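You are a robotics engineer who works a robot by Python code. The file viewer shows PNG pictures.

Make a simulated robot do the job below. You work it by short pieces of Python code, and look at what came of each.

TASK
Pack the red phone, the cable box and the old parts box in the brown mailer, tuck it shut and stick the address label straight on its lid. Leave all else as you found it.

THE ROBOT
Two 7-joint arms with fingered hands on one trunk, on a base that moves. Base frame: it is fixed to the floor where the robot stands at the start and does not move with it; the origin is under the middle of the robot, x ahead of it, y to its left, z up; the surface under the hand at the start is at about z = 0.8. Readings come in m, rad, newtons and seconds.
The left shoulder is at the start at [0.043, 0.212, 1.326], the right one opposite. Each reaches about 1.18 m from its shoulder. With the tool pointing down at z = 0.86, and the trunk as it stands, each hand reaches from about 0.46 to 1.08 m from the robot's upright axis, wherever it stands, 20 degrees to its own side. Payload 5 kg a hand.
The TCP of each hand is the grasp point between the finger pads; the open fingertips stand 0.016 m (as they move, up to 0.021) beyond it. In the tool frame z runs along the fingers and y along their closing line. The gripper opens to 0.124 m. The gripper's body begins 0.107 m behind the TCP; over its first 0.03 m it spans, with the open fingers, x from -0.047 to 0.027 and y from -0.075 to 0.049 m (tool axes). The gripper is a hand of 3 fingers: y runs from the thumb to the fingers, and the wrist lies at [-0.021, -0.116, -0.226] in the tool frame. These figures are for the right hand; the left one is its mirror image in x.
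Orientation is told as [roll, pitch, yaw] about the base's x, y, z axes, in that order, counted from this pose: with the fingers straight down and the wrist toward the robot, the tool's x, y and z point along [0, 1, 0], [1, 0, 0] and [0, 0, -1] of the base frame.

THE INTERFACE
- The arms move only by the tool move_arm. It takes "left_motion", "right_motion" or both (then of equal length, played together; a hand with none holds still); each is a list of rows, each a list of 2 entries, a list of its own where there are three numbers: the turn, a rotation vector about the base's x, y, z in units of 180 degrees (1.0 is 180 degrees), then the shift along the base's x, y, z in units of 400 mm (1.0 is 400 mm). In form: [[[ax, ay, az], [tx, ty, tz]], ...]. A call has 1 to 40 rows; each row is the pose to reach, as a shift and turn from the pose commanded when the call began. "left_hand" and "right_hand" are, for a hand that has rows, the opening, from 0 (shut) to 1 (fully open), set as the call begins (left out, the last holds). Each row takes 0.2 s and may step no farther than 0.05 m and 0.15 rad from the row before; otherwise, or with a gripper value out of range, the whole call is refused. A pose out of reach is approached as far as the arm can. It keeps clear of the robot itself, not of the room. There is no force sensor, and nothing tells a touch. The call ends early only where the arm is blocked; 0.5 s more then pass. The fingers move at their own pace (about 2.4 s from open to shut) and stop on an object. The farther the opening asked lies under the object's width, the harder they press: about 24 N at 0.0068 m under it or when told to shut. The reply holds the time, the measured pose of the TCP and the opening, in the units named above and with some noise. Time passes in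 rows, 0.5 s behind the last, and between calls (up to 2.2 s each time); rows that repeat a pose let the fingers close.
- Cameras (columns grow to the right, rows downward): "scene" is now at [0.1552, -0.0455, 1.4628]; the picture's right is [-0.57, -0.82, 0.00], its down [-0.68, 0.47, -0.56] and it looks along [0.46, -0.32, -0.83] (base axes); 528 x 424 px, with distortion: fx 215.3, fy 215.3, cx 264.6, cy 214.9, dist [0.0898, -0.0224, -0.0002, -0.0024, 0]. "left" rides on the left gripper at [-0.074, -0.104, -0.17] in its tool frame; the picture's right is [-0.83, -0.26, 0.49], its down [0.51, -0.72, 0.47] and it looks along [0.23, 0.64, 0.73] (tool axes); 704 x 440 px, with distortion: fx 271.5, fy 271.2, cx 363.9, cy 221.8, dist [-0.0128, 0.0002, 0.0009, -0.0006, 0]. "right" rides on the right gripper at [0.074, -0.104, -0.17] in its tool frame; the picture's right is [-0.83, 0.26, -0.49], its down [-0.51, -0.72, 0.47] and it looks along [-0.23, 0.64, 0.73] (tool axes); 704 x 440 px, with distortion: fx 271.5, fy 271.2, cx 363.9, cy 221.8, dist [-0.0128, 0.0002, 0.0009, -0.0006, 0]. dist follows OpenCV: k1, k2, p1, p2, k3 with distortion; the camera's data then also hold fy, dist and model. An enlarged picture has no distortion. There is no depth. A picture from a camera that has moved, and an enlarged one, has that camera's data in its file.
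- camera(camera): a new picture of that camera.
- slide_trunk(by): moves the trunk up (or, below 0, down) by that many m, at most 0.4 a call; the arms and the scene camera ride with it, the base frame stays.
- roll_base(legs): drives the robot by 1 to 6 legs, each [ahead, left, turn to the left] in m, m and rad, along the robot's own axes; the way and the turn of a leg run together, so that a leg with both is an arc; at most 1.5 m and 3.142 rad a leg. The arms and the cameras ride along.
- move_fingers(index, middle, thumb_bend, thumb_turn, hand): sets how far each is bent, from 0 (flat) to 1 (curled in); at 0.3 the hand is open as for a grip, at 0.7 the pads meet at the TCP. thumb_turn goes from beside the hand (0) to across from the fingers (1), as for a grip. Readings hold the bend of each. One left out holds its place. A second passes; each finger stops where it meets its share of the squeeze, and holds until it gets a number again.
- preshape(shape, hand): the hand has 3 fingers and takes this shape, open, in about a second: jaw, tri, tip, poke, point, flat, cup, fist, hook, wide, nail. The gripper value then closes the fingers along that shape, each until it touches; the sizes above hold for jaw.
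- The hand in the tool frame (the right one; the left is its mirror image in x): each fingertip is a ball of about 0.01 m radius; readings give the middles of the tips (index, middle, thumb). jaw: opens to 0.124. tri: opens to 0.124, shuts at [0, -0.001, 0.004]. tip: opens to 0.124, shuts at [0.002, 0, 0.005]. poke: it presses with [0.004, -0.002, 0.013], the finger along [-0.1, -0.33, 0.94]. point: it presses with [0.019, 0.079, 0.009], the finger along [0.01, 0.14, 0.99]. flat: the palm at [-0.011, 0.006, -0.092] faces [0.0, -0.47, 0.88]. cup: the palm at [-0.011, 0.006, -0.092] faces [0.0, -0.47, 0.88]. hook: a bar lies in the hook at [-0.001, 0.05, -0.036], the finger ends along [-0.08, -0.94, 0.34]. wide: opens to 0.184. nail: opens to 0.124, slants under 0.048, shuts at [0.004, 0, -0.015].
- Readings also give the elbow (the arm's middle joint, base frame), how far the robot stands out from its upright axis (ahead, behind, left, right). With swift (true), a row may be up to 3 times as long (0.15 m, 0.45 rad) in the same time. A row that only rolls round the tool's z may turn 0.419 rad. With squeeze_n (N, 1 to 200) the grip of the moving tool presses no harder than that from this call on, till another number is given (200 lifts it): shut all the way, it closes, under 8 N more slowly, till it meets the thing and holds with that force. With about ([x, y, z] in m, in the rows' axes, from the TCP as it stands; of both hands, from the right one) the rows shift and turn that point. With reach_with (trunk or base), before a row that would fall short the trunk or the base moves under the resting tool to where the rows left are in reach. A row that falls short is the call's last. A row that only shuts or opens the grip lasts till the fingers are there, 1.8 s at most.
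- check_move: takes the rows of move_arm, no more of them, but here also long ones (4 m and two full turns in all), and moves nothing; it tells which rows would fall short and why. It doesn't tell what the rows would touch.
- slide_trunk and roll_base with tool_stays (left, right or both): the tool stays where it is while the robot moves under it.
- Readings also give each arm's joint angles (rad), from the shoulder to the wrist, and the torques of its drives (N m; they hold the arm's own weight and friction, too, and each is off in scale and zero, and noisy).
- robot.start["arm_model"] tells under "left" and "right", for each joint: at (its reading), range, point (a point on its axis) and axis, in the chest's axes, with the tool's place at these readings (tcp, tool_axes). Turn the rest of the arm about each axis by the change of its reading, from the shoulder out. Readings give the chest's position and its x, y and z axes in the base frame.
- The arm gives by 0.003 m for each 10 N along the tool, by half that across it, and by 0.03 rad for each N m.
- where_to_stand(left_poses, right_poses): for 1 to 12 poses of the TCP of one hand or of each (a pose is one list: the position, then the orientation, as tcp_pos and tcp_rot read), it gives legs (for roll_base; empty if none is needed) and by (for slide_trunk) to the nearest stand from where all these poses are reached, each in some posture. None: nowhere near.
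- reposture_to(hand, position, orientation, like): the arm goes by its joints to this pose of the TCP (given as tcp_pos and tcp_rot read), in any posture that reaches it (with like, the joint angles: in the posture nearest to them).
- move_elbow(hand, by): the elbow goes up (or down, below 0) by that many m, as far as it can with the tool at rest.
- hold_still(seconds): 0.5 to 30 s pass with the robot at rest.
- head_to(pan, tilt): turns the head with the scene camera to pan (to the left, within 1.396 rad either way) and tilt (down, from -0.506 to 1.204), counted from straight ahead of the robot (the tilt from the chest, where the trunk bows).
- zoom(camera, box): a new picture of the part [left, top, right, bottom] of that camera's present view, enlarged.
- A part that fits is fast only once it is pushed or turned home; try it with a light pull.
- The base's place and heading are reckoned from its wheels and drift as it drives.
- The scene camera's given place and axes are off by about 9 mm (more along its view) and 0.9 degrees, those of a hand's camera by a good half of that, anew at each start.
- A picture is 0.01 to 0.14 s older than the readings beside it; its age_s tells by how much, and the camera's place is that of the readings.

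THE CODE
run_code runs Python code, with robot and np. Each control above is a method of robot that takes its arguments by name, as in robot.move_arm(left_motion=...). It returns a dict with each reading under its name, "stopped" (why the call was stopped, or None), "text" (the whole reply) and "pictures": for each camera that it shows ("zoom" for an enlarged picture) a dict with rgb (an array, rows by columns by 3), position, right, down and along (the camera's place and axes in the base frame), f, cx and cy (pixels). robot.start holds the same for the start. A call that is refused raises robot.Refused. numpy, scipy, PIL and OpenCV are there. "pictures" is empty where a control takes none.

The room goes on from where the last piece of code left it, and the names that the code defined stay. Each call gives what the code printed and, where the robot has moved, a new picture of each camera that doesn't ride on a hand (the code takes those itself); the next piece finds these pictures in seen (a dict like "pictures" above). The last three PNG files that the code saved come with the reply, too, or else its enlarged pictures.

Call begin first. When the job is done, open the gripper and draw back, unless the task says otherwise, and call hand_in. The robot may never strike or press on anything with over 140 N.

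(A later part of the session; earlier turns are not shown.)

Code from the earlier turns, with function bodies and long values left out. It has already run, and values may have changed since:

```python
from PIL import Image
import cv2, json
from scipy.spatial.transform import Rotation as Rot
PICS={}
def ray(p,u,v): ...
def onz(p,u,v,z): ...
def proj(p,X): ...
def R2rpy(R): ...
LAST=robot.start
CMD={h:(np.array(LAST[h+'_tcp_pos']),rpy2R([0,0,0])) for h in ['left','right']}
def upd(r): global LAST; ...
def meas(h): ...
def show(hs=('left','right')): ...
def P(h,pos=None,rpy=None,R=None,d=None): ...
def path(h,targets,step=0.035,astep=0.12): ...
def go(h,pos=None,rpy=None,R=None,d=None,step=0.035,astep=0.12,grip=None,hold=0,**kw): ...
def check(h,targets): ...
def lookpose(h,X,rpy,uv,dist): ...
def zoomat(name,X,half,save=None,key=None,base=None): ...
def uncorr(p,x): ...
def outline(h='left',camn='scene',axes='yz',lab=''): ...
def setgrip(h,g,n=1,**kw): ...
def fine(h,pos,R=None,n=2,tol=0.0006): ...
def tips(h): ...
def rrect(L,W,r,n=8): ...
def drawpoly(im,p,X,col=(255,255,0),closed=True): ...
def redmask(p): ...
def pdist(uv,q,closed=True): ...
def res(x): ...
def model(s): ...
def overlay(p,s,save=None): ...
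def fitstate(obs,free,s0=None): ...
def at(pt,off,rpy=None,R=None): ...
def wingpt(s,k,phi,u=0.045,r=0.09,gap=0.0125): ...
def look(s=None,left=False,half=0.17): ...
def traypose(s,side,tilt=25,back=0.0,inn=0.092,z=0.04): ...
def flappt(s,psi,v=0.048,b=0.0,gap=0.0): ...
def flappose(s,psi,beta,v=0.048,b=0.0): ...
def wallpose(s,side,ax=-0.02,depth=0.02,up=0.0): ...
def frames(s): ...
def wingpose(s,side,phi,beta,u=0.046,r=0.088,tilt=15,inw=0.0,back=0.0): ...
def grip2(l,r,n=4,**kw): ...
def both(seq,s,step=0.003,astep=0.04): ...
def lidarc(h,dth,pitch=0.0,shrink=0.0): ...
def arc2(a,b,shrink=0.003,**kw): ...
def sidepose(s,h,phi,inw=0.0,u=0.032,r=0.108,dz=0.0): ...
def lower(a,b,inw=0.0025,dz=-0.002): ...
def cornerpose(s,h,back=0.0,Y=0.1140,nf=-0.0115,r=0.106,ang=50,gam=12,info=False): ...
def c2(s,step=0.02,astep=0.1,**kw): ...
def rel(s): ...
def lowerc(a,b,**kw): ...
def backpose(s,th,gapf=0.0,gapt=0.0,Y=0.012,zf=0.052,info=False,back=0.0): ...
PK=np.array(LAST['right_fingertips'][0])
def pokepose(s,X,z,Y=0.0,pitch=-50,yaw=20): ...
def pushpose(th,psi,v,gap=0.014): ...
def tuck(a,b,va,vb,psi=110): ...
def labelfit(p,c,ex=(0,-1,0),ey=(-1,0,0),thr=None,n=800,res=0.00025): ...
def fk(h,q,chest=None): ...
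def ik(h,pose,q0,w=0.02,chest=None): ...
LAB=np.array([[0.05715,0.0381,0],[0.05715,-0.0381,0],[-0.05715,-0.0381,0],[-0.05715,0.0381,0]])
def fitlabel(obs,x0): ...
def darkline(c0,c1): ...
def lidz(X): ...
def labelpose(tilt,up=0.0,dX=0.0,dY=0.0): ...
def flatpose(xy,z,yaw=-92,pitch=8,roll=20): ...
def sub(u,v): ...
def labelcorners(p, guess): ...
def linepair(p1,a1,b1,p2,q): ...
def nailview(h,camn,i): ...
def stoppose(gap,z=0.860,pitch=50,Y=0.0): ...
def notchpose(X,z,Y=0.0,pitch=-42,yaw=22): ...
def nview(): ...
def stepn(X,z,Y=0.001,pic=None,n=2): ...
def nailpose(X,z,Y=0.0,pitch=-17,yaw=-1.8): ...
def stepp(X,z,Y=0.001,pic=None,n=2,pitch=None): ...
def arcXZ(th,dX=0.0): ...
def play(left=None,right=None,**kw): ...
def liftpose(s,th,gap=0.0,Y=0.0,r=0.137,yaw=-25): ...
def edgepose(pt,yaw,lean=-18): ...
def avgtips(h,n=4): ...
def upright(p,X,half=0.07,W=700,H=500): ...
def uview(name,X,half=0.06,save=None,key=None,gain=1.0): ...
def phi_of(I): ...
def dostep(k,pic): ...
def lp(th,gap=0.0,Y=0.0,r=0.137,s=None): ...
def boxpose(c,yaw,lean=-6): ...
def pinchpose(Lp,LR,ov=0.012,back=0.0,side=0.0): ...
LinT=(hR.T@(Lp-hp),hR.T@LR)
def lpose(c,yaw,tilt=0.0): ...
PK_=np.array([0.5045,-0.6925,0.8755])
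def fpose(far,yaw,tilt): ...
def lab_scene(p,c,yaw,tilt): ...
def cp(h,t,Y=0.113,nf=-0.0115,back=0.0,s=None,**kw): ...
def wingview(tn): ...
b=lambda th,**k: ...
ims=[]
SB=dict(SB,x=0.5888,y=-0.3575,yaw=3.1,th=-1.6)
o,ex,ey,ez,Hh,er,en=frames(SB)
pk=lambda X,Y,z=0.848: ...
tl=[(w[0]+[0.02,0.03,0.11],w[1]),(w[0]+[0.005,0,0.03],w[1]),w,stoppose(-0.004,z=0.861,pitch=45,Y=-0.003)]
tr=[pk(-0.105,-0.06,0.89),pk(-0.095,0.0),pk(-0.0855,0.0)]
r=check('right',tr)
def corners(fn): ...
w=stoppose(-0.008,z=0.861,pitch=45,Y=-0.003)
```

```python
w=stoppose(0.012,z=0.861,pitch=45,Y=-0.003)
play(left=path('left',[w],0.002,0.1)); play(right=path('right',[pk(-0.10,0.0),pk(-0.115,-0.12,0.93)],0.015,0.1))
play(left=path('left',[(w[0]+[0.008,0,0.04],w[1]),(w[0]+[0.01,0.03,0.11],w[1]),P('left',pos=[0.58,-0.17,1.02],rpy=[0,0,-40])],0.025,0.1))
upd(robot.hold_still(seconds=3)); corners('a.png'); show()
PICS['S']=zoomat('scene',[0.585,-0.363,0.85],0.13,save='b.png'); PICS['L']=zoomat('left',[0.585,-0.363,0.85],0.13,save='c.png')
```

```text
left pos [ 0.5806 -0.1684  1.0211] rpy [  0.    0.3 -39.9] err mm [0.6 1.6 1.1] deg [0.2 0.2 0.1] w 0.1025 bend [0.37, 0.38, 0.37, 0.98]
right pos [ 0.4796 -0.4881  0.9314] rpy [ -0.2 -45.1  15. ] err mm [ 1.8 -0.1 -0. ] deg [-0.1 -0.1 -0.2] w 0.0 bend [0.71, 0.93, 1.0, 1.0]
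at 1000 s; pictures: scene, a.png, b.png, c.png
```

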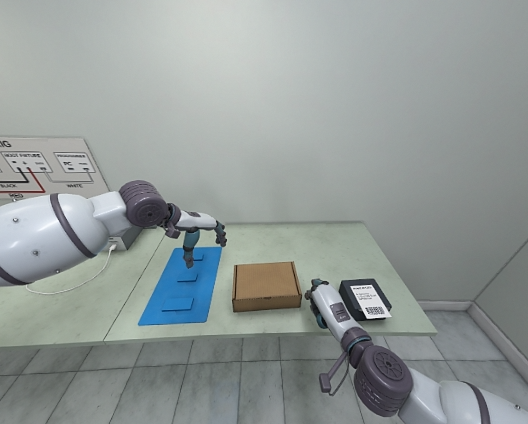

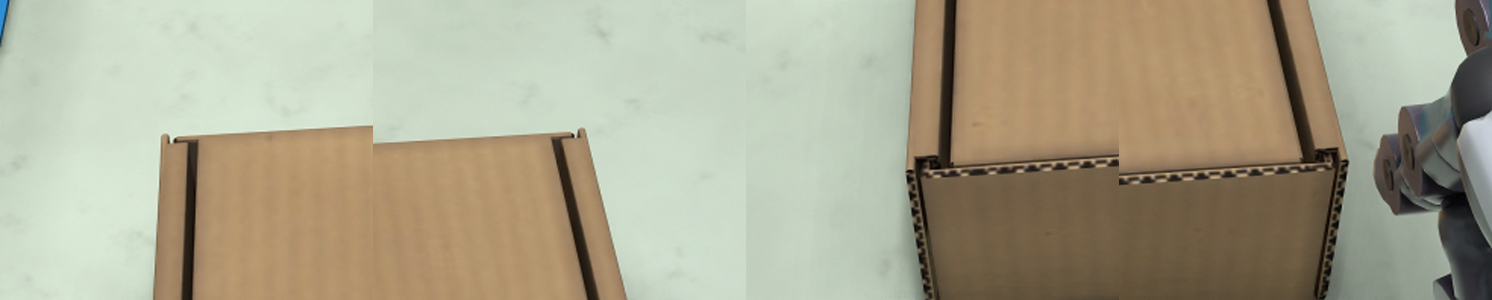

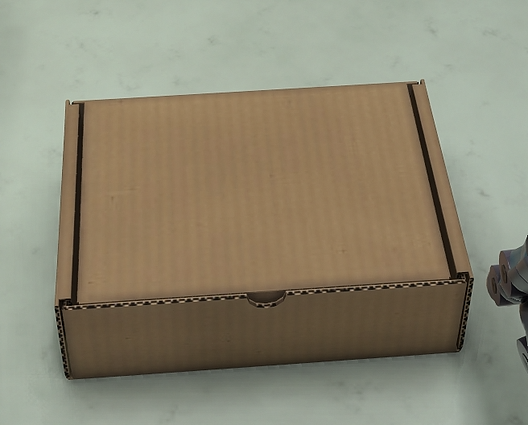

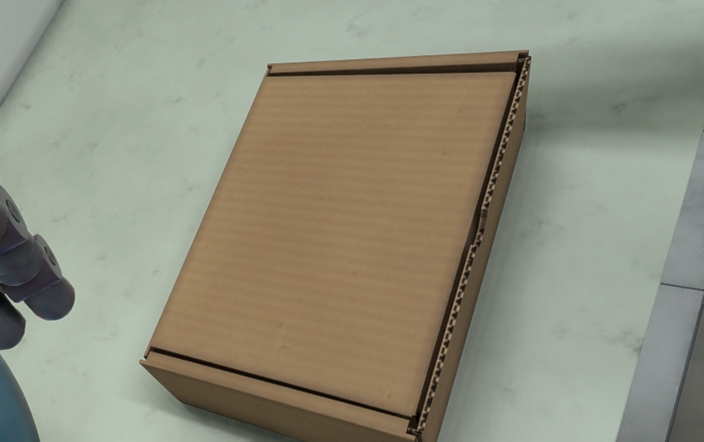

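```python
S_,L_=PICS['S'],PICS['L']
obs=[(S_,'top',0,54,304),(S_,'top',1,474,275),(S_,'bot',0,67,379),(S_,'bot',1,461,352),(S_,'top',3,66,100),(S_,'top',2,424,80),(L_,'top',3,139,361),(L_,'top',1,531,52),(L_,'top',2,267,64),(L_,'lid',2,515,73),(L_,'lid',1,414,416)]
SB=fitstate(obs,['x','y','yaw','th'],SB); o,ex,ey,ez,Hh,er,en=frames(SB)
print(LAST['right_joint angles'])
tg=[P('right',pos=[0.42,-0.52,0.94],rpy=[0,-70,10]),P('right',pos=[0.39,-0.60,0.92],rpy=[0,-88,5]),P('right',pos=[0.39,-0.695,0.885],rpy=[0,-88,4.5])]
r=check('right',tg); assert 'every row' in r['text']
play(right=path('right',tg[:1],0.03,0.1)); upd(robot.preshape(shape='jaw',hand='right')); setgrip('right',0.3,n=5,squeeze_n=10)
play(right=path('right',tg[1:],0.03,0.1)+[tg[-1]]); show(); print(LAST['right_joint angles'])
PICS['S2']=zoomat('scene',PK_,0.08,save='a.png'); PICS['R2']=zoomat('right',PK_+[-0.03,0,0],0.07,save='b.png')
```

```text
{'x': 0.5923, 'y': -0.3567, 'yaw': 3.6982, 'th': -2.0426, 'wl': 89, 'wr': 89, 'fl': 88, 'z': 0.0, 'ry': 0.0} rms 1.89
[0.417, 0.955, -0.78, 2.311, 2.492, 0.768, -1.745]
every row is in reach
right fingertips at the last pose, as now bent (base frame): [[0.394, -0.69, 0.885], [0.335, -0.713, 0.883], [0.34, -0.691, 0.882]]
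left pos [ 0.5796 -0.169   1.0221] rpy [  0.    0.2 -39.9] err mm [-0.4  1.   2.1] deg [0.1 0.1 0.1] w 0.1025 bend [0.37, 0.38, 0.37, 0.98]
right pos [ 0.3903 -0.6949  0.8814] rpy [ -3.6 -87.9   8.3] err mm [ 0.3  0.1 -3.6] deg [-0.1  0.1  0.2] w 0.0363 bend [0.58, 0.58, 0.58, 1.0]
[-0.019, 0.97, -0.607, 1.833, 1.07, 1.316, -0.506]
at 1007 s; pictures: scene, a.png, b.png
```

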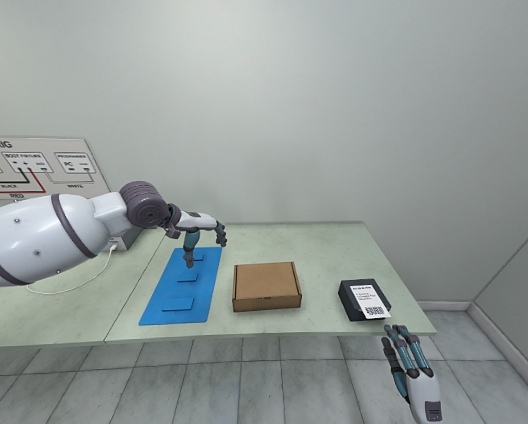

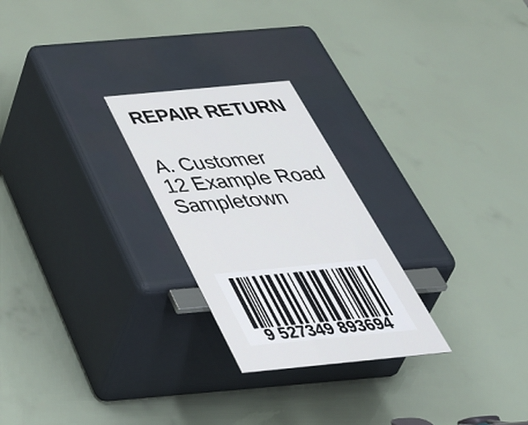

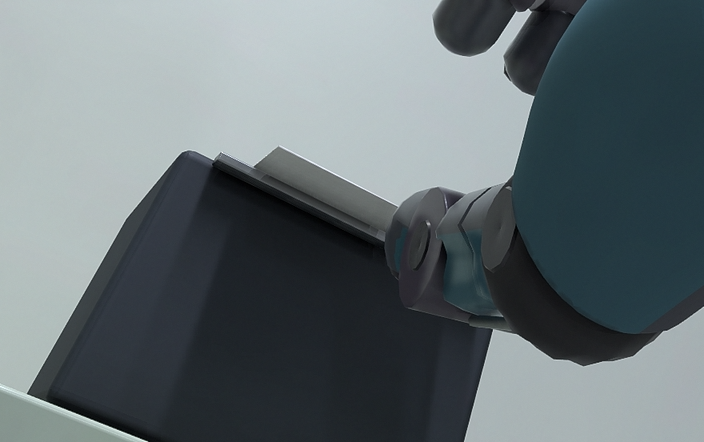

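```python
A,C=PICS['S2'],PICS['R2']
obs=[(A,0,104,96),(A,1,289,81),(A,2,452,351),(A,3,242,373),(C,3,278,147)]
Lp,LR=fitlabel(obs,np.concatenate([PK_,[0,0,0.08]]))
Q=np.array([onz(A,u,v,0.8753) for p,i,u,v in obs[:4]]); print(Q.round(4),Q.mean(0))
Lc=Q.mean(0); d=(Q[0]+Q[1]-Q[2]-Q[3]); lyaw=np.degrees(np.arctan2(d[1],d[0])); print(lyaw,np.linalg.norm(d)/2)
LinT=(np.array([0.0,-0.0042,0.052]),LinT[1])
w=lpose(Lc+[0,0,0.002],lyaw)
play(right=path('right',[(w[0]-w[1][:,2]*0.03,w[1])],0.01,0.1)); play(right=path('right',[w],0.006,0.1)+[w]*2)
T=avgtips('right',3); print((T-Lc).round(4)); show()
zoomat('scene',PK_+[-0.03,0,0],0.06,save='a.png'); zoomat('right',PK_+[-0.04,0,0],0.06,save='b.png')
```

```text
label [ 0.505  -0.6917  0.8752] [-0.14  0.29  4.99] rms mm 0.37
[[ 0.5584 -0.649   0.8753]
 [ 0.5648 -0.7242  0.8753]
 [ 0.4519 -0.7349  0.8753]
 [ 0.4446 -0.6591  0.8753]] [ 0.5049 -0.6918  0.8753]
5.201959478607547 0.11384813462724247
[[-0.0474  0.0041  0.0312]
 [-0.0453 -0.019   0.0308]
 [-0.0443 -0.0033 -0.0268]]
left pos [ 0.5796 -0.1693  1.0221] rpy [  0.    0.2 -39.9] err mm [-0.4  0.7  2.1] deg [0.1 0.1 0.1] w 0.1025 bend [0.37, 0.38, 0.37, 0.98]
right pos [ 0.4551 -0.6964  0.8782] rpy [ 171.9  -86.1 -166.6] err mm [2.1 0.3 0. ] deg [ 0.  -0.2  0. ] w 0.0363 bend [0.58, 0.58, 0.58, 1.0]
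at 1012 s; pictures: scene, a.png, b.png
```

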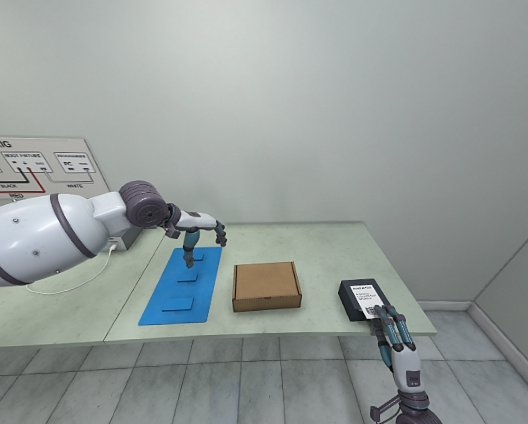

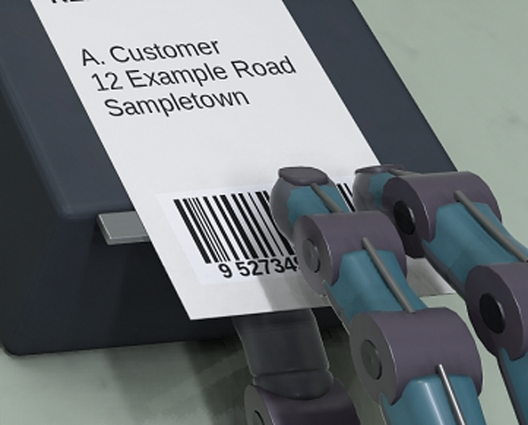

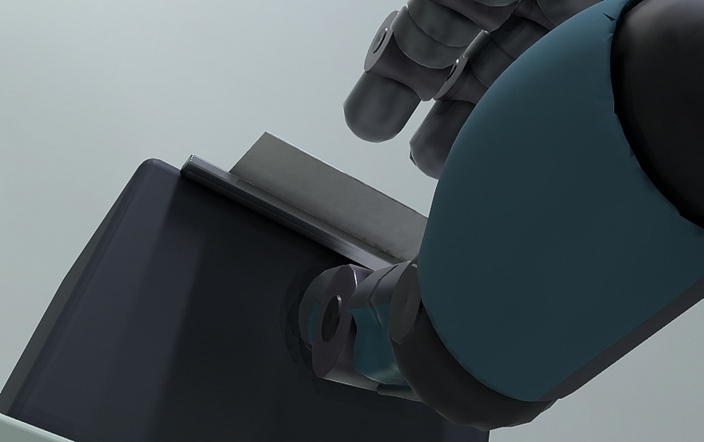

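```python
go('right',d=[-0.0012,0,0.0],hold=1)
setgrip('right',0.15,n=3,squeeze_n=10); setgrip('right',0.06,n=3,squeeze_n=10); setgrip('right',0.0,n=5,squeeze_n=10); print(LAST['right_fingertips'])
play(right=[P('right',d=[0,0,z]) for z in (0.001,0.002,0.004,0.007,0.012,0.02,0.03,0.045,0.06,0.06)])
hp,hR=meas('right'); c=hp+hR@np.array([0,0,0.05]); show()
PICS['S2']=zoomat('scene',c,0.07,save='a.png'); PICS['R2']=zoomat('right',c,0.075,save='b.png')
```

```text
[[0.0077, 0.0068, 0.0052], [-0.015, 0.0088, 0.0042], [0.0, -0.0081, 0.0033]]
left pos [ 0.5794 -0.1693  1.0221] rpy [  0.    0.2 -39.9] err mm [-0.6  0.7  2.1] deg [0.1 0.1 0.1] w 0.1025 bend [0.37, 0.38, 0.37, 0.98]
right pos [ 0.4511 -0.696   0.937 ] rpy [ 171.7  -86.3 -166.3] err mm [-0.7  0.7 -1.2] deg [-0.   0.1  0. ] w 0.0001 bend [0.7, 0.7, 0.71, 1.0]
at 1019 s; pictures: scene, a.png, b.png
```

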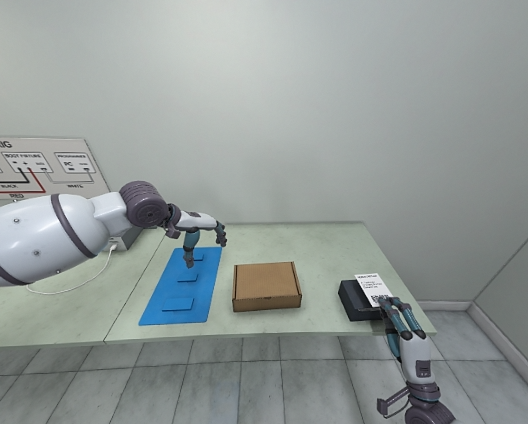

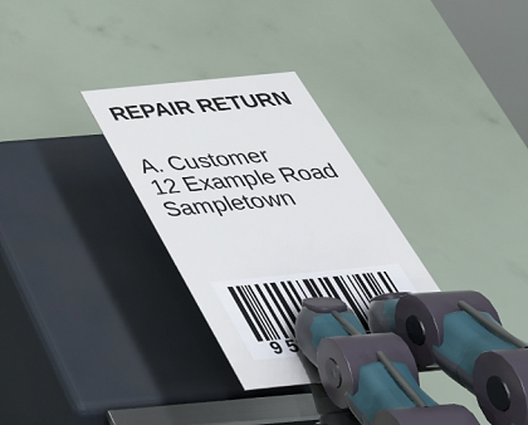

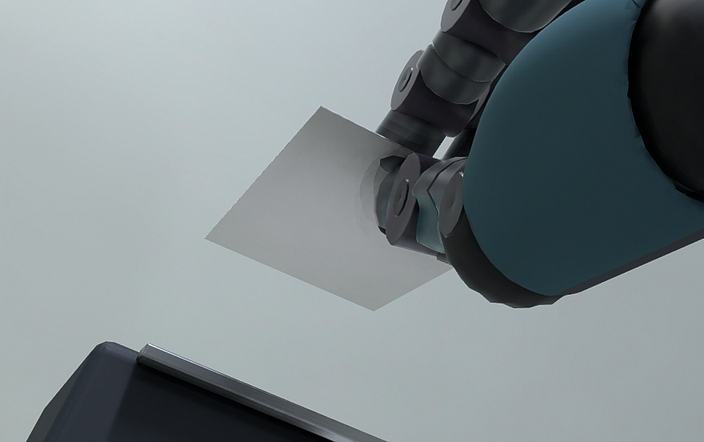

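```python
A,C=PICS['S2'],PICS['R2']
obs=[(A,0,81,91),(A,1,295,71),(A,3,245,390),(C,0,205,238),(C,1,374,311),(C,3,321,106)]
Lp,LR=fitlabel(obs,np.concatenate([c,[0,0,0.09]]))
hp,hR=meas('right'); LinT=(hR.T@(Lp-hp),hR.T@LR); print(LinT[0].round(4),LinT[1].round(3))
wl=lookpose('left',[0.57,-0.357,0.88],[0,-38,-85],(450,215),0.37); print(wl[0].round(3),(wl[0]+wl[1]@[-0.074,-0.104,-0.17]).round(3),(wl[0]+wl[1]@[0.021,-0.116,-0.226]).round(3))
r=check('left',[(wl[0]+[0,0,0.06],wl[1]),wl])
LID=lambda X: 0.8722-0.0255*(0.0738-X)
FARX=0.0595; FAR=o+ex*FARX; FAR[2]=LID(FARX)+0.0006; BY=SB['yaw']
tg=[P('right',pos=[0.44,-0.58,0.97]),fpose(FAR+[-0.03,0,0.06],BY,8),fpose(FAR+[0,0,0.02],BY,17),fpose(FAR,BY,17)]
r2=check('right',tg); print(tg[-1][0],R2rpy(tg[-1][1]))
```

```text
label [ 0.5025 -0.6927  0.9381] [-1.8   0.72  4.54] rms mm 0.26
[-0.0016 -0.0022  0.0514] [[-0.015  0.999  0.04 ]
 [-0.075 -0.041  0.996]
 [ 0.997  0.012  0.076]]
[ 0.646 -0.186  0.928] [ 0.556 -0.007  0.998] [0.646 0.045 1.035]
every row is in reach
left fingertips at the last pose, as now bent (base frame): [[0.642, -0.236, 0.963], [0.666, -0.234, 0.963], [0.642, -0.139, 0.888]]
every row is in reach
right fingertips at the last pose, as now bent (base frame): [[0.553, -0.351, 0.909], [0.554, -0.374, 0.91], [0.549, -0.359, 0.894]]
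[ 0.5475 -0.3587  0.9026] [ 0.1946 -1.3459 -0.1225]
at 1019 s; pictures: scene
```

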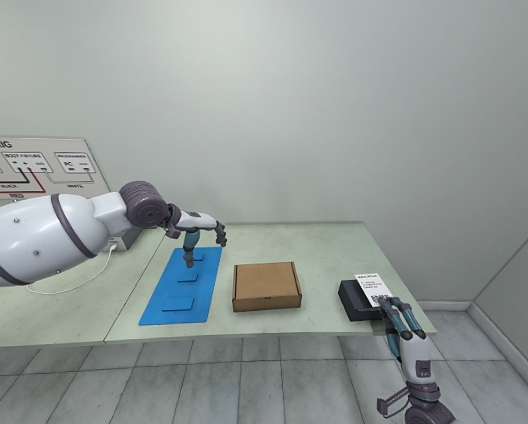

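```python
play(left=path('left',[(wl[0]+[0,0,0.06],wl[1]),wl],0.03,0.1),lh=0.3)
play(right=path('right',tg[:3],0.025,0.08)); w=fpose(FAR+[0,0,0.008],BY,17); play(right=path('right',[w],0.004,0.05)+[w]*2); show()
def lview(key=''):
    PICS['S']=zoomat('scene',o+[0,0,0.075],0.105,save='a.png'); uview('left',o+ex*(-0.02)+ez*0.085,0.075,'b.png','uL')
lview(); print(tips('right').round(4))
```

```text
left pos [ 0.644  -0.1855  0.9301] rpy [  0.1 -38.  -84.9] err mm [-1.6  0.6  2. ] deg [-0.  -0.   0.2] w 0.0352 bend [0.58, 0.58, 0.59, 1.0]
right pos [ 0.549  -0.3597  0.9105] rpy [ 11.9 -77.2  -8. ] err mm [ 1.5 -1.  -0.1] deg [ 0.1 -0.1 -0.2] w 0.0001 bend [0.7, 0.7, 0.7, 1.0]
[[ 0.5551 -0.3519  0.9164]
 [ 0.5568 -0.3756  0.9168]
 [ 0.5507 -0.3593  0.9007]]
at 1027 s; pictures: scene, a.png, b.png
```

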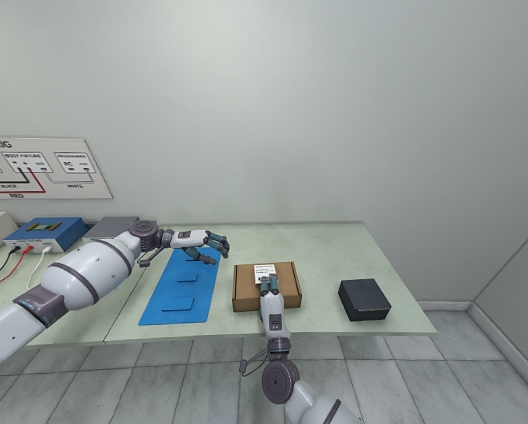

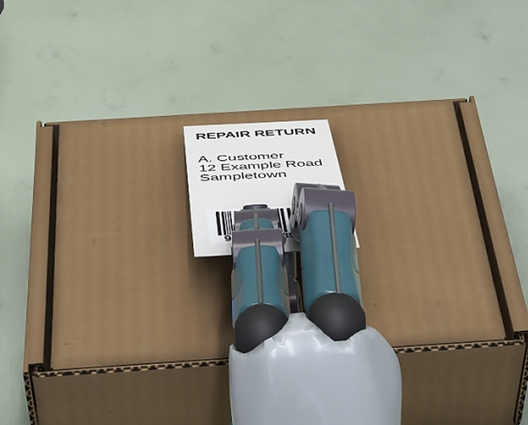

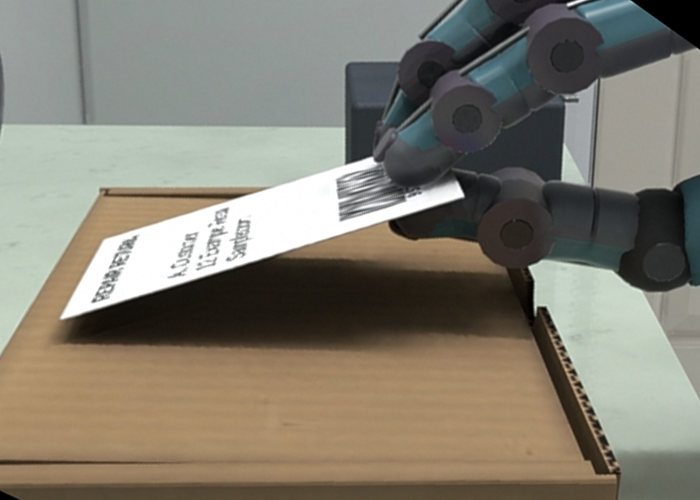

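```python
S_,U=PICS['S'],PICS['uL']
obs=[(S_,0,183,125),(S_,1,327,119),(S_,3,193,257),(S_,2,359,247),(U,0,61,319),(U,1,103,240),(U,3,465,197)]
Lp,LR=fitlabel(obs,np.array([0.597,-0.357,0.897,0,0.3,0.06])); Qc=LAB@LR.T+Lp
def lidlines(p):
    # the dark slits beside the lid and the back edge give the lid's heading and middle
    g=p['rgb'].astype(np.float32).mean(2); out=[]
    for sg in (1,-1):
        pts=[]
        for X in np.linspace(-0.055,0.06,40):
            Ys=sg*np.arange(0.096,0.1121,0.0002); W=np.array([o+ex*X+ey*Y+ez*(LID(X)-0.8) for Y in Ys]); uv=proj(p,W).astype(np.float32)
            v=cv2.remap(g,uv[:,0][None],uv[:,1][None],cv2.INTER_LINEAR)[0]; d=-np.gradient(cv2.GaussianBlur(v[None],(0,0),1.5)[0]); k=d.argmax()
            if d[k]>2: pts.append((X,Ys[k]))
        pts=np.array(pts); out.append(np.polyfit(pts[:,0],pts[:,1],1))
    return out
ll=lidlines(S_); print(ll,'lid yaw',SB['yaw']+np.degrees((ll[0][0]+ll[1][0])/2),'mid Y',(ll[0][1]+ll[1][1])/2)
print(np.c_[(Qc-o)@ex,(Qc-o)@ey,Qc[:,2]].round(4))
print([np.round([(onz(S_,u,v,0.8722)-o)@ex,(onz(S_,u,v,0.8722)-o)@ey],4) for u,v in [(100,120),(400,103),(100,369),(450,345)]])
```

```text
label [ 0.5978 -0.3555  0.8951] [ 1.31 17.1   4.85] rms mm 0.45
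[array([0.0022, 0.1053]), array([ 0.0018, -0.1056])] lid yaw 3.8123147981756866 mid Y -0.00016497879109227814
[[ 0.0597  0.04    0.8791]
 [ 0.0607 -0.0362  0.8775]
 [-0.0485 -0.0384  0.9111]
 [-0.0495  0.0378  0.9127]]
[array([0.074 , 0.0837]), array([ 0.0741, -0.0772]), array([-0.076 ,  0.0822]), array([-0.0754, -0.0786])]
at 1027 s; pictures: none, as the robot has not moved
```

```python
hp,hR=CMD['right']; LinT=(hR.T@(Lp-hp),hR.T@LR); BY=3.85
FARX=0.059; FAR=o+ex*FARX; FAR[2]=LID(FARX)+0.0008
w=fpose(FAR,BY,17); play(right=path('right',[fpose(FAR+[0,0,0.004],BY,17)],0.002,0.01)+[fpose(FAR+[0,0,0.002],BY,17),w,w,w]); show()
u1=uview('left',o+ex*(-0.01)+ez*0.085,0.06); print(tips('right').round(4))
upd(robot.move_fingers(index=0.58,middle=0.58,hand='right')); upd(robot.hold_still(seconds=1.0)); print(LAST['right_bend'],LAST['right_fingertips'],tips('right').round(4))
Image.fromarray(u1['rgb']).save('c.png'); lview()
```

```text
left pos [ 0.644  -0.1855  0.9301] rpy [  0.1 -38.  -84.9] err mm [-1.6  0.6  2. ] deg [-0.  -0.   0.2] w 0.0352 bend [0.58, 0.58, 0.59, 1.0]
right pos [ 0.5472 -0.3588  0.9052] rpy [  5.7 -77.2  -2.2] err mm [1.  0.1 0.5] deg [0.  0.2 0.1] w 0.0001 bend [0.7, 0.7, 0.7, 1.0]
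[[ 0.5533 -0.3509  0.9109]
 [ 0.5536 -0.3731  0.9118]
 [ 0.5489 -0.3587  0.8954]]
[0.58, 0.57, 0.73, 1.0] [[0.0069, 0.028, 0.0054], [-0.014, 0.0294, 0.0054], [-0.0002, -0.0092, 0.0038]] [[ 0.5583 -0.3518  0.9313]
 [ 0.5598 -0.3727  0.9322]
 [ 0.549  -0.3587  0.8952]]
at 1031 s; pictures: scene, c.png, a.png, b.png
```

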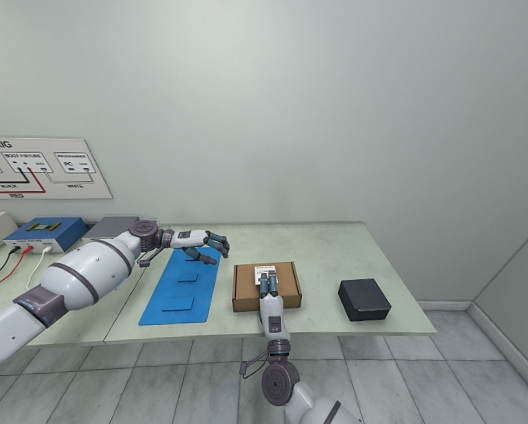

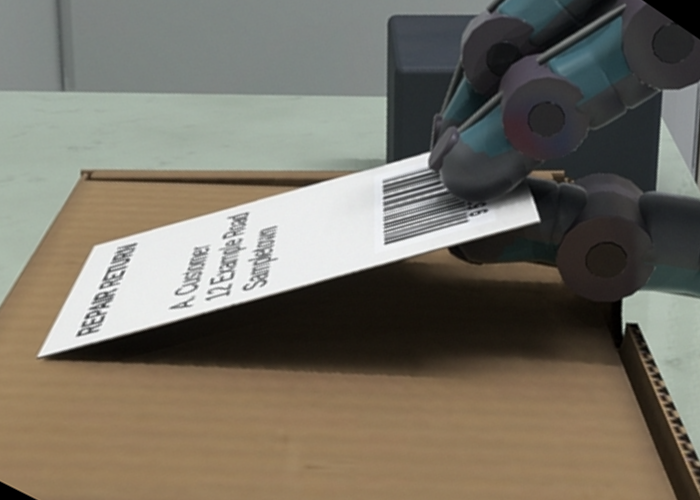

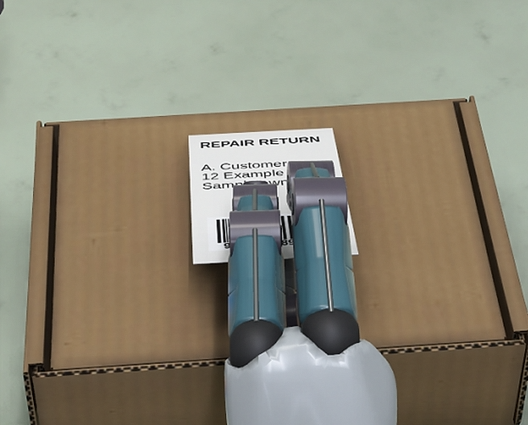

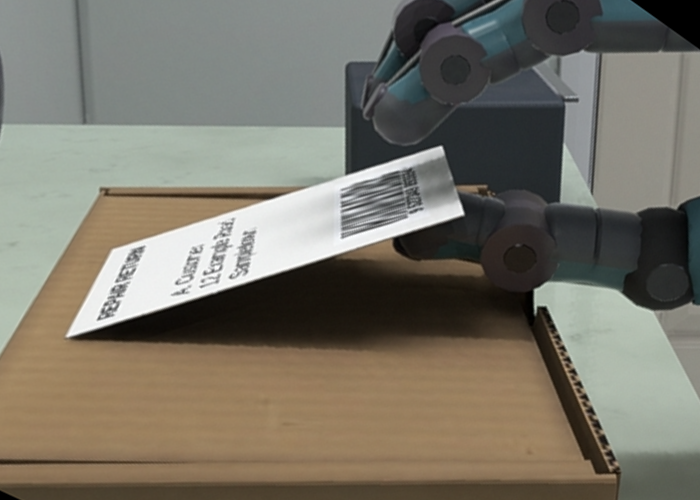

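```python
TB=np.array([-0.0001,-0.009,0.0036]); p_,R_0=CMD['right']; B0=p_+R_0@TB; print(B0,(B0-o)@ex)
def thumbpose(dX,z,rot): 
    R=Rot.from_rotvec(ey*np.radians(rot)).as_matrix()@R_0; B=B0+ex*dX; B[2]=z; return at(B,TB,R=R)
n=12; ps=[thumbpose(-0.0035*k/n,B0[2]+(0.8845-B0[2])*(k/n)**1.3,19*k/n) for k in range(1,n+1)]
r=check('right',ps+[thumbpose(-0.04,0.885,19)]); assert 'every row' in r['text']
print(LAST['right_joint angles'])
play(right=ps+[ps[-1]]); show(); print(LAST['right_joint angles']); T=avgtips('right',2); print(T.round(4),((T[2]-o)@ex).round(4)); lview()
```

```text
[ 0.5478 -0.3587  0.8951] -0.04456081268249099
every row is in reach
right fingertips at the last pose, as now bent (base frame): [[0.528, -0.353, 0.916], [0.53, -0.376, 0.916], [0.508, -0.361, 0.885]]
[0.323, 0.326, -0.723, 1.813, 1.23, 0.785, -1.124]
left pos [ 0.644  -0.1855  0.9301] rpy [  0.1 -38.  -84.9] err mm [-1.6  0.6  2. ] deg [-0.  -0.   0.2] w 0.0352 bend [0.58, 0.58, 0.59, 1.0]
right pos [ 0.5461 -0.3585  0.8938] rpy [  1.8 -58.3   1.6] err mm [ 0.2  0.4 -0.3] deg [-0.1  0.1  0.2] w 0.0237 bend [0.57, 0.57, 0.74, 1.0]
[0.244, 0.239, -0.586, 1.983, 1.887, 0.592, -1.801]
[[ 0.5646 -0.3493  0.9159]
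 [ 0.5667 -0.3729  0.9167]
 [ 0.5443 -0.3587  0.884 ]] -0.048
at 1035 s; pictures: scene, a.png, b.png
```

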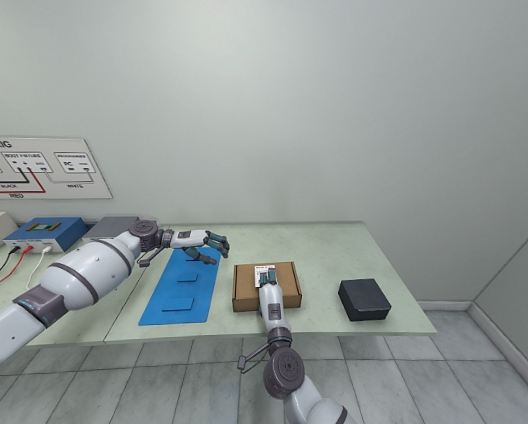

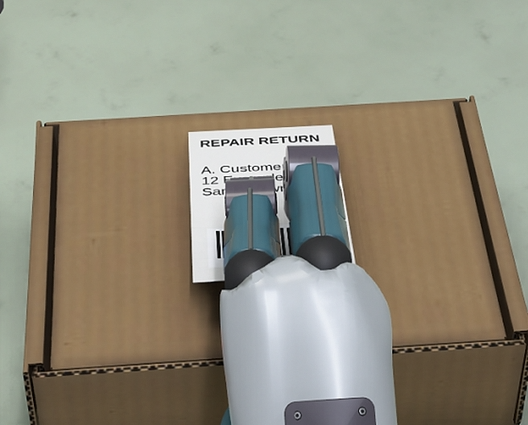

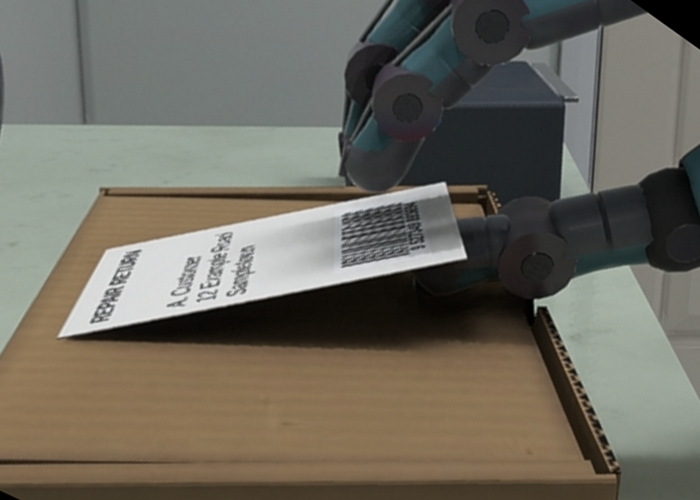

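```python
ps=[thumbpose(-0.0035,0.8845-0.0025*k/3,19+k) for k in (1,2,3)]
play(right=ps+[ps[-1]])
pic=[]
def snap():
    pic.append(cv2.resize(uview('left',o+ex*(-0.005)+ez*0.08,0.052)['rgb'][90:440],(700,350)))
snap()
for a in (0.0035,0.0075):
    play(right=[thumbpose(-(a+d),0.882,22) for d in np.arange(0.0005,0.0041,0.0005)]); snap(); print(((tips('right')[2]-o)@ex).round(4),tips('right')[2,2].round(4))
Image.fromarray(np.vstack(pic)).save('c.png'); PICS['S']=zoomat('scene',o+[0,0,0.075],0.105,save='a.png')
```

```text
-0.0516 0.882
-0.0548 0.8814
at 1039 s; pictures: scene, c.png, a.png
```

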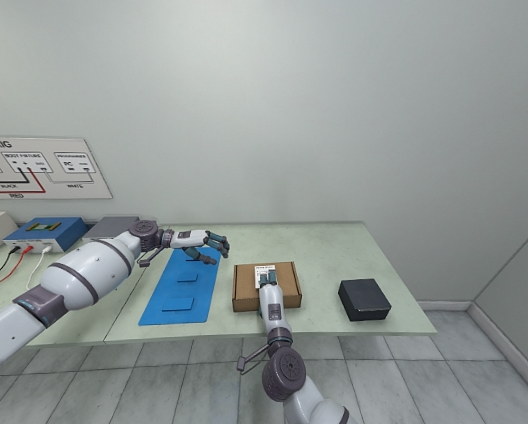

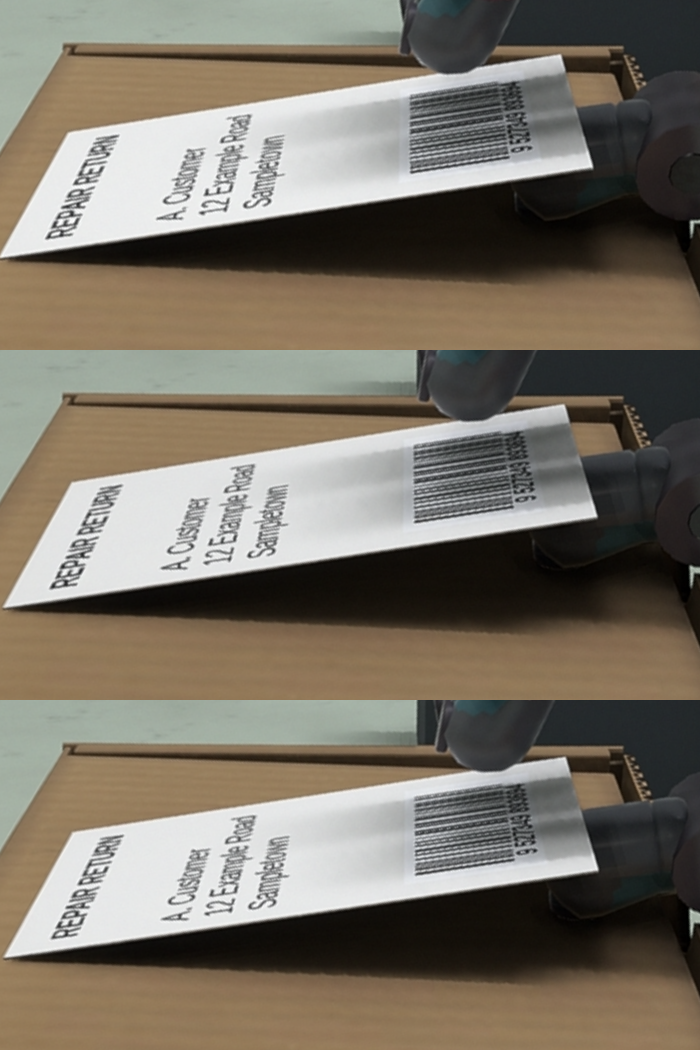

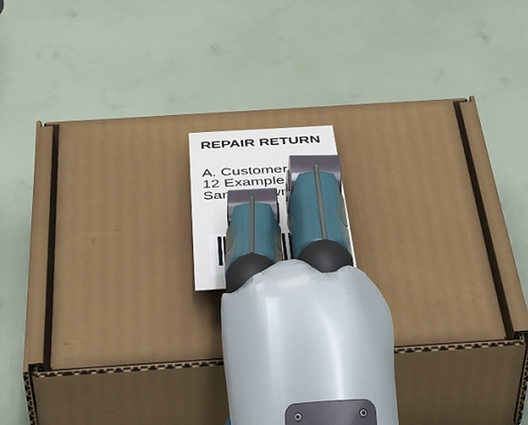

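```python
pic=[]
for a in (0.0115,0.0145,0.0175):
    play(right=[thumbpose(-(a+d),0.882,22) for d in np.arange(0.0003,0.00301,0.0003)]); snap(); print(((tips('right')[2]-o)@ex).round(4),tips('right')[2,2].round(4))
Image.fromarray(np.vstack(pic)).save('c.png'); PICS['S']=zoomat('scene',o+[0,0,0.075],0.105,save='a.png')
```

```text
-0.0576 0.8819
-0.0604 0.8812
-0.0646 0.8815
at 1046 s; pictures: scene, c.png, a.png
```

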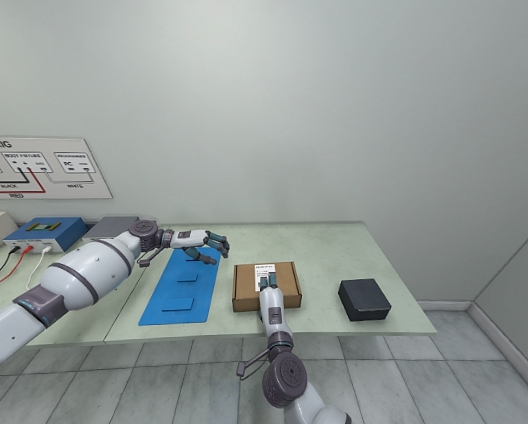

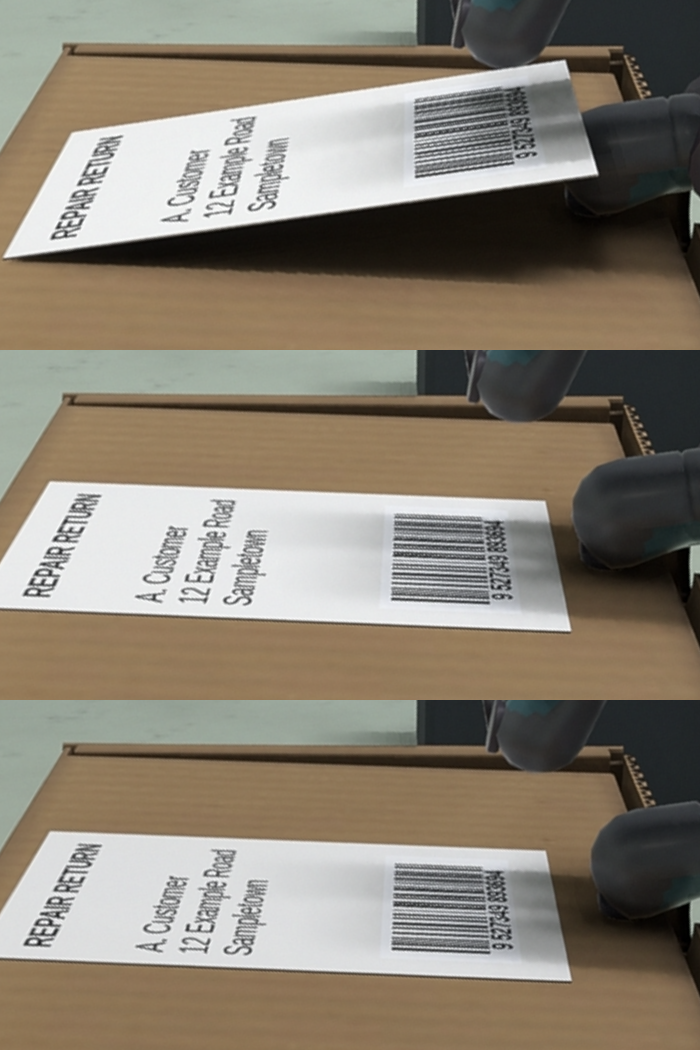

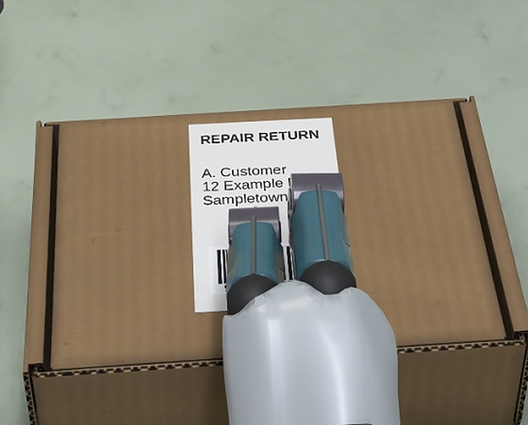

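```python
play(right=path('right',[P('right',d=[-0.006,0,0.012]),P('right',d=[-0.07,-0.02,0.04]),P('right',d=[-0.09,-0.17,0.05])],0.015,0.1)); show()
def measlabel(save='a.png'):
    p=zoomat('scene',o+[0.005,0,0.072],0.095,save=save); PICS['S']=p
    guess=np.array([o+ex*X+ey*Y+ez*(LID(X)-0.8+0.0004) for X,Y in LABG])
    uv=labelcorners(p,guess); n=np.array([-0.0255*ex[0],-0.0255*ex[1],1]); n/=np.linalg.norm(n); P0=o+ez*(LID(0)-0.8+0.0004)
    W=[]
    for u,v in uv:
        a,r=ray(p,u,v); W.append(a+r*((P0-a)@n)/(r@n))
    W=np.array(W); XY=np.c_[(W-o)@ex,(W-o)@ey]; ll=lidlines(p); d=XY[0]+XY[1]-XY[2]-XY[3]
    print('corners in lid frame',XY.round(4).tolist(),'heading vs lid edges %.2f deg'%(np.degrees(np.arctan2(d[1],d[0]))-np.degrees((ll[0][0]+ll[1][0])/2)),'lid sides',[round(l[1],4) for l in ll]); return XY
LABG=[(0.067,0.038),(0.067,-0.038),(-0.047,-0.038),(-0.047,0.038)]
XY=measlabel(); uview('left',o+ez*0.075,0.07,'b.png','uL')
```

```text
left pos [ 0.6439 -0.1857  0.93  ] rpy [  0.1 -38.  -84.9] err mm [-1.7  0.4  1.9] deg [-0.  -0.   0.2] w 0.0352 bend [0.58, 0.58, 0.59, 1.0]
right pos [ 0.4391 -0.5312  0.942 ] rpy [  1.7 -55.5   1.4] err mm [-0.4 -1.2  0.5] deg [-0. -0. -0.] w 0.0235 bend [0.57, 0.57, 0.74, 1.0]
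corners in lid frame [[0.0673, 0.0373], [0.0666, -0.0388], [-0.0477, -0.0376], [-0.0471, 0.0384]] heading vs lid edges -1.03 deg lid sides [np.float64(0.1053), np.float64(-0.1057)]
at 1049 s; pictures: scene, a.png, b.png
```

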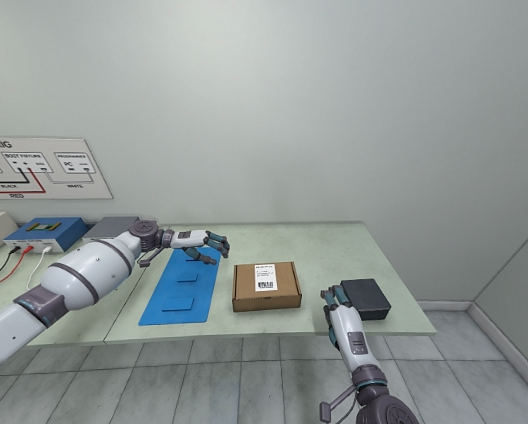

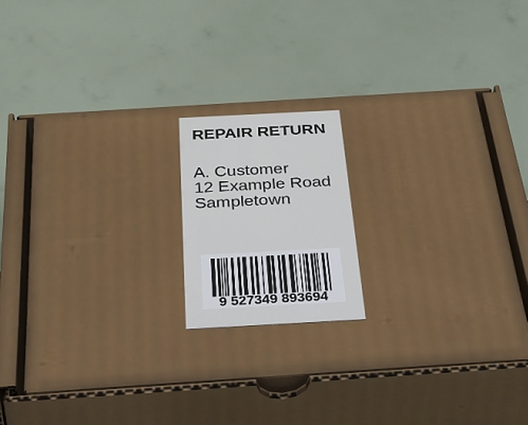

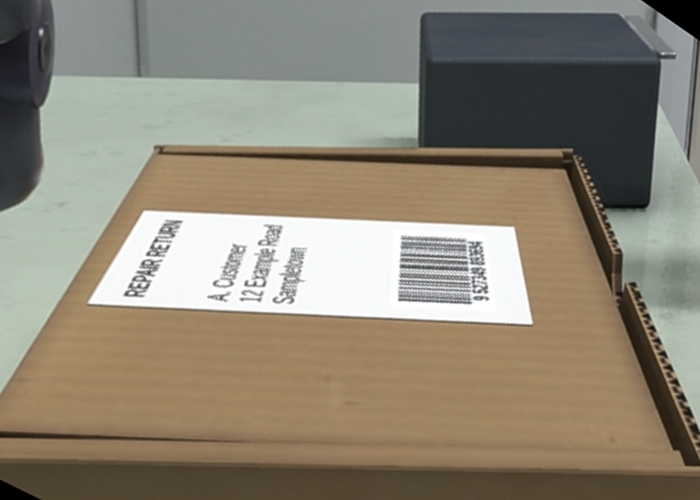

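```python
upd(robot.preshape(shape='poke',hand='right')); upd(robot.hold_still(seconds=1.5)); setgrip('right',0.0,n=1,squeeze_n=60) if False else None
F=[]
for i in range(3): upd(robot.hold_still(seconds=0.5)); F.append(LAST['right_fingertips'])
PK2=np.mean(F,0)[0]; print(PK2,LAST['right_shape'])
def pp(X,Y,dz,pitch=-32): return at(o+ex*X+ey*Y+ez*(LID(X)-0.8+0.0004+0.0097+dz),PK2,[0,pitch,18])
tg=[pp(-0.03,-0.08,0.07,-45),pp(0.01,0,0.03),pp(0.01,0,0.004)]+[pp(X,Y,0) for X,Y in ((0.058,0.03),(0.058,-0.03),(-0.038,-0.03),(-0.038,0.03))]
r=check('right',tg); assert 'every row' in r['text']
play(right=path('right',tg[:2],0.025,0.1),squeeze_n=60); play(right=path('right',tg[2:3],0.006,0.1)+[tg[2]])
def probe(tag):
    E=[];Z=[];TQ=[]
    for i in range(3):
        upd(robot.hold_still(seconds=0.5)); E.append(meas('right')[0][2]-CMD['right'][0][2]); Z.append(tips('right')[0]); TQ.append(LAST['right_joint torques'])
    z=np.mean(Z,0); X=(z-o)@ex; print(tag,'give z mm %.1f'%(np.mean(E)*1000),'tip over lid mm %.1f'%((z[2]-LID(X))*1000),'tq',np.round(np.mean(TQ,0),1))
pic=[]; probe('free')
for dz in (0.001,-0.001,-0.003):
    play(right=[pp(0.01,0,dz)]*2); probe(dz); snap()
Image.fromarray(np.vstack(pic)).save('c.png')
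```

```text
[0.005  0.0014 0.0044] poke
right hand would fall short: row 2, 3, 4, 5 (row 2: joint 5 at its end (1 is at the shoulder); short by 0.02 m and 0.052 rad; another posture of the arm reaches the last pose; with reach_with the robot looks for a place from which the rows are in reach)
right fingertips at the last pose, as now bent (base frame): [[0.553, -0.329, 0.88], [0.523, -0.358, 0.929], [0.52, -0.337, 0.923]]
Traceback (most recent call last):
  File "code227", line 7, in <module>
    r=check('right',tg); assert 'every row' in r['text']
                                ^^^^^^^^^^^^^^^^^^^^^^^^
AssertionError
at 1054 s; pictures: scene
```

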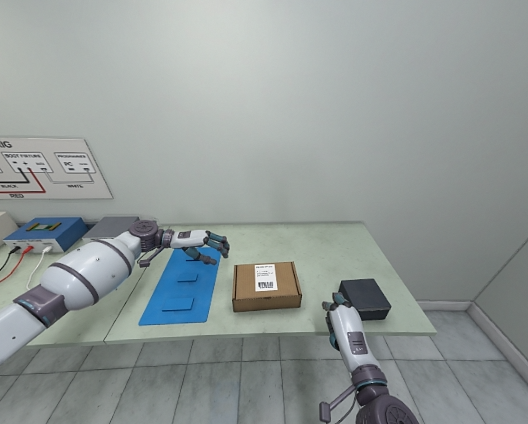

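```python
tg=[P('right',pos=[0.45,-0.58,0.99],rpy=[0,-72,5]),P('right',pos=[0.56,-0.70,1.08],rpy=[0,-75,15]),P('right',pos=[0.64,-0.74,1.18],rpy=[0,-65,20])]
r=check('right',tg); assert 'every row' in r['text']
play(right=path('right',tg,0.03,0.1))
tp=P('right',pos=[0.62,-0.68,1.14],rpy=[0,-20,45])
q,e,m=ik('right',tp,np.array([1.4,1.1,-1.1,1.9,1.2,-0.9,0.5]))
upd(robot.reposture_to(hand='right',position=tp[0].tolist(),orientation=np.radians([0,-20,45]).tolist(),like=q.tolist())); CMD['right']=tp
def pp(X,Y,dz,pitch=-20): return at(o+ex*X+ey*Y+ez*(LID(X)-0.8+0.0004+0.0097+dz),PK2,[0,pitch,40])
tg=[pp(0.0,-0.12,0.10),pp(0.01,0,0.03),pp(0.01,0,0.004)]+[pp(X,Y,0) for X,Y in ((0.058,0.03),(0.058,-0.03),(-0.038,-0.03),(-0.038,0.03))]
r=check('right',tg); assert 'every row' in r['text']
play(right=path('right',tg[:2],0.025,0.1),squeeze_n=60); play(right=path('right',tg[2:3],0.006,0.1)+[tg[2]])
def probe(tag):
    E=[];Z=[];TQ=[]
    for i in range(3):
        upd(robot.hold_still(seconds=0.5)); E.append(meas('right')[0][2]-CMD['right'][0][2]); Z.append(tips('right')[0]); TQ.append(LAST['right_joint torques'])
    z=np.mean(Z,0); X=(z-o)@ex; print(tag,'give z mm %.1f'%(np.mean(E)*1000),'tip over lid mm %.1f'%((z[2]-LID(X))*1000),'tq',np.round(np.mean(TQ,0),1))
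def snap(): pic.append(cv2.resize(uview('left',o+ex*(0.005)+ez*0.078,0.056)['rgb'][110:420],(700,310)))
pic=[]; probe('free')
for dz in (0.001,-0.001,-0.003):
    play(right=[pp(0.01,0,dz)]*2); probe(dz); snap()
Image.fromarray(np.vstack(pic)).save('c.png')
```

```text
every row is in reach
right fingertips at the last pose, as now bent (base frame): [[0.643, -0.734, 1.18], [0.594, -0.771, 1.2], [0.593, -0.749, 1.197]]
every row is in reach
right fingertips at the last pose, as now bent (base frame): [[0.553, -0.329, 0.88], [0.544, -0.36, 0.935], [0.532, -0.342, 0.929]]
free give z mm 0.1 tip over lid mm 14.1 tq [28.7 10.5 15.3 18.2 -0.3  1.5 -0. ]
0.001 give z mm 0.0 tip over lid mm 11.3 tq [28.4 10.6 14.  17.4 -0.3  1.3 -0.1]
-0.001 give z mm 1.3 tip over lid mm 10.3 tq [27.6 11.1 13.6 16.7 -0.3  1.1 -0.2]
-0.003 give z mm 3.0 tip over lid mm 10.5 tq [26.3 11.4 12.9 15.1 -0.6  0.9 -0.2]
at 1074 s; pictures: scene, c.png
```

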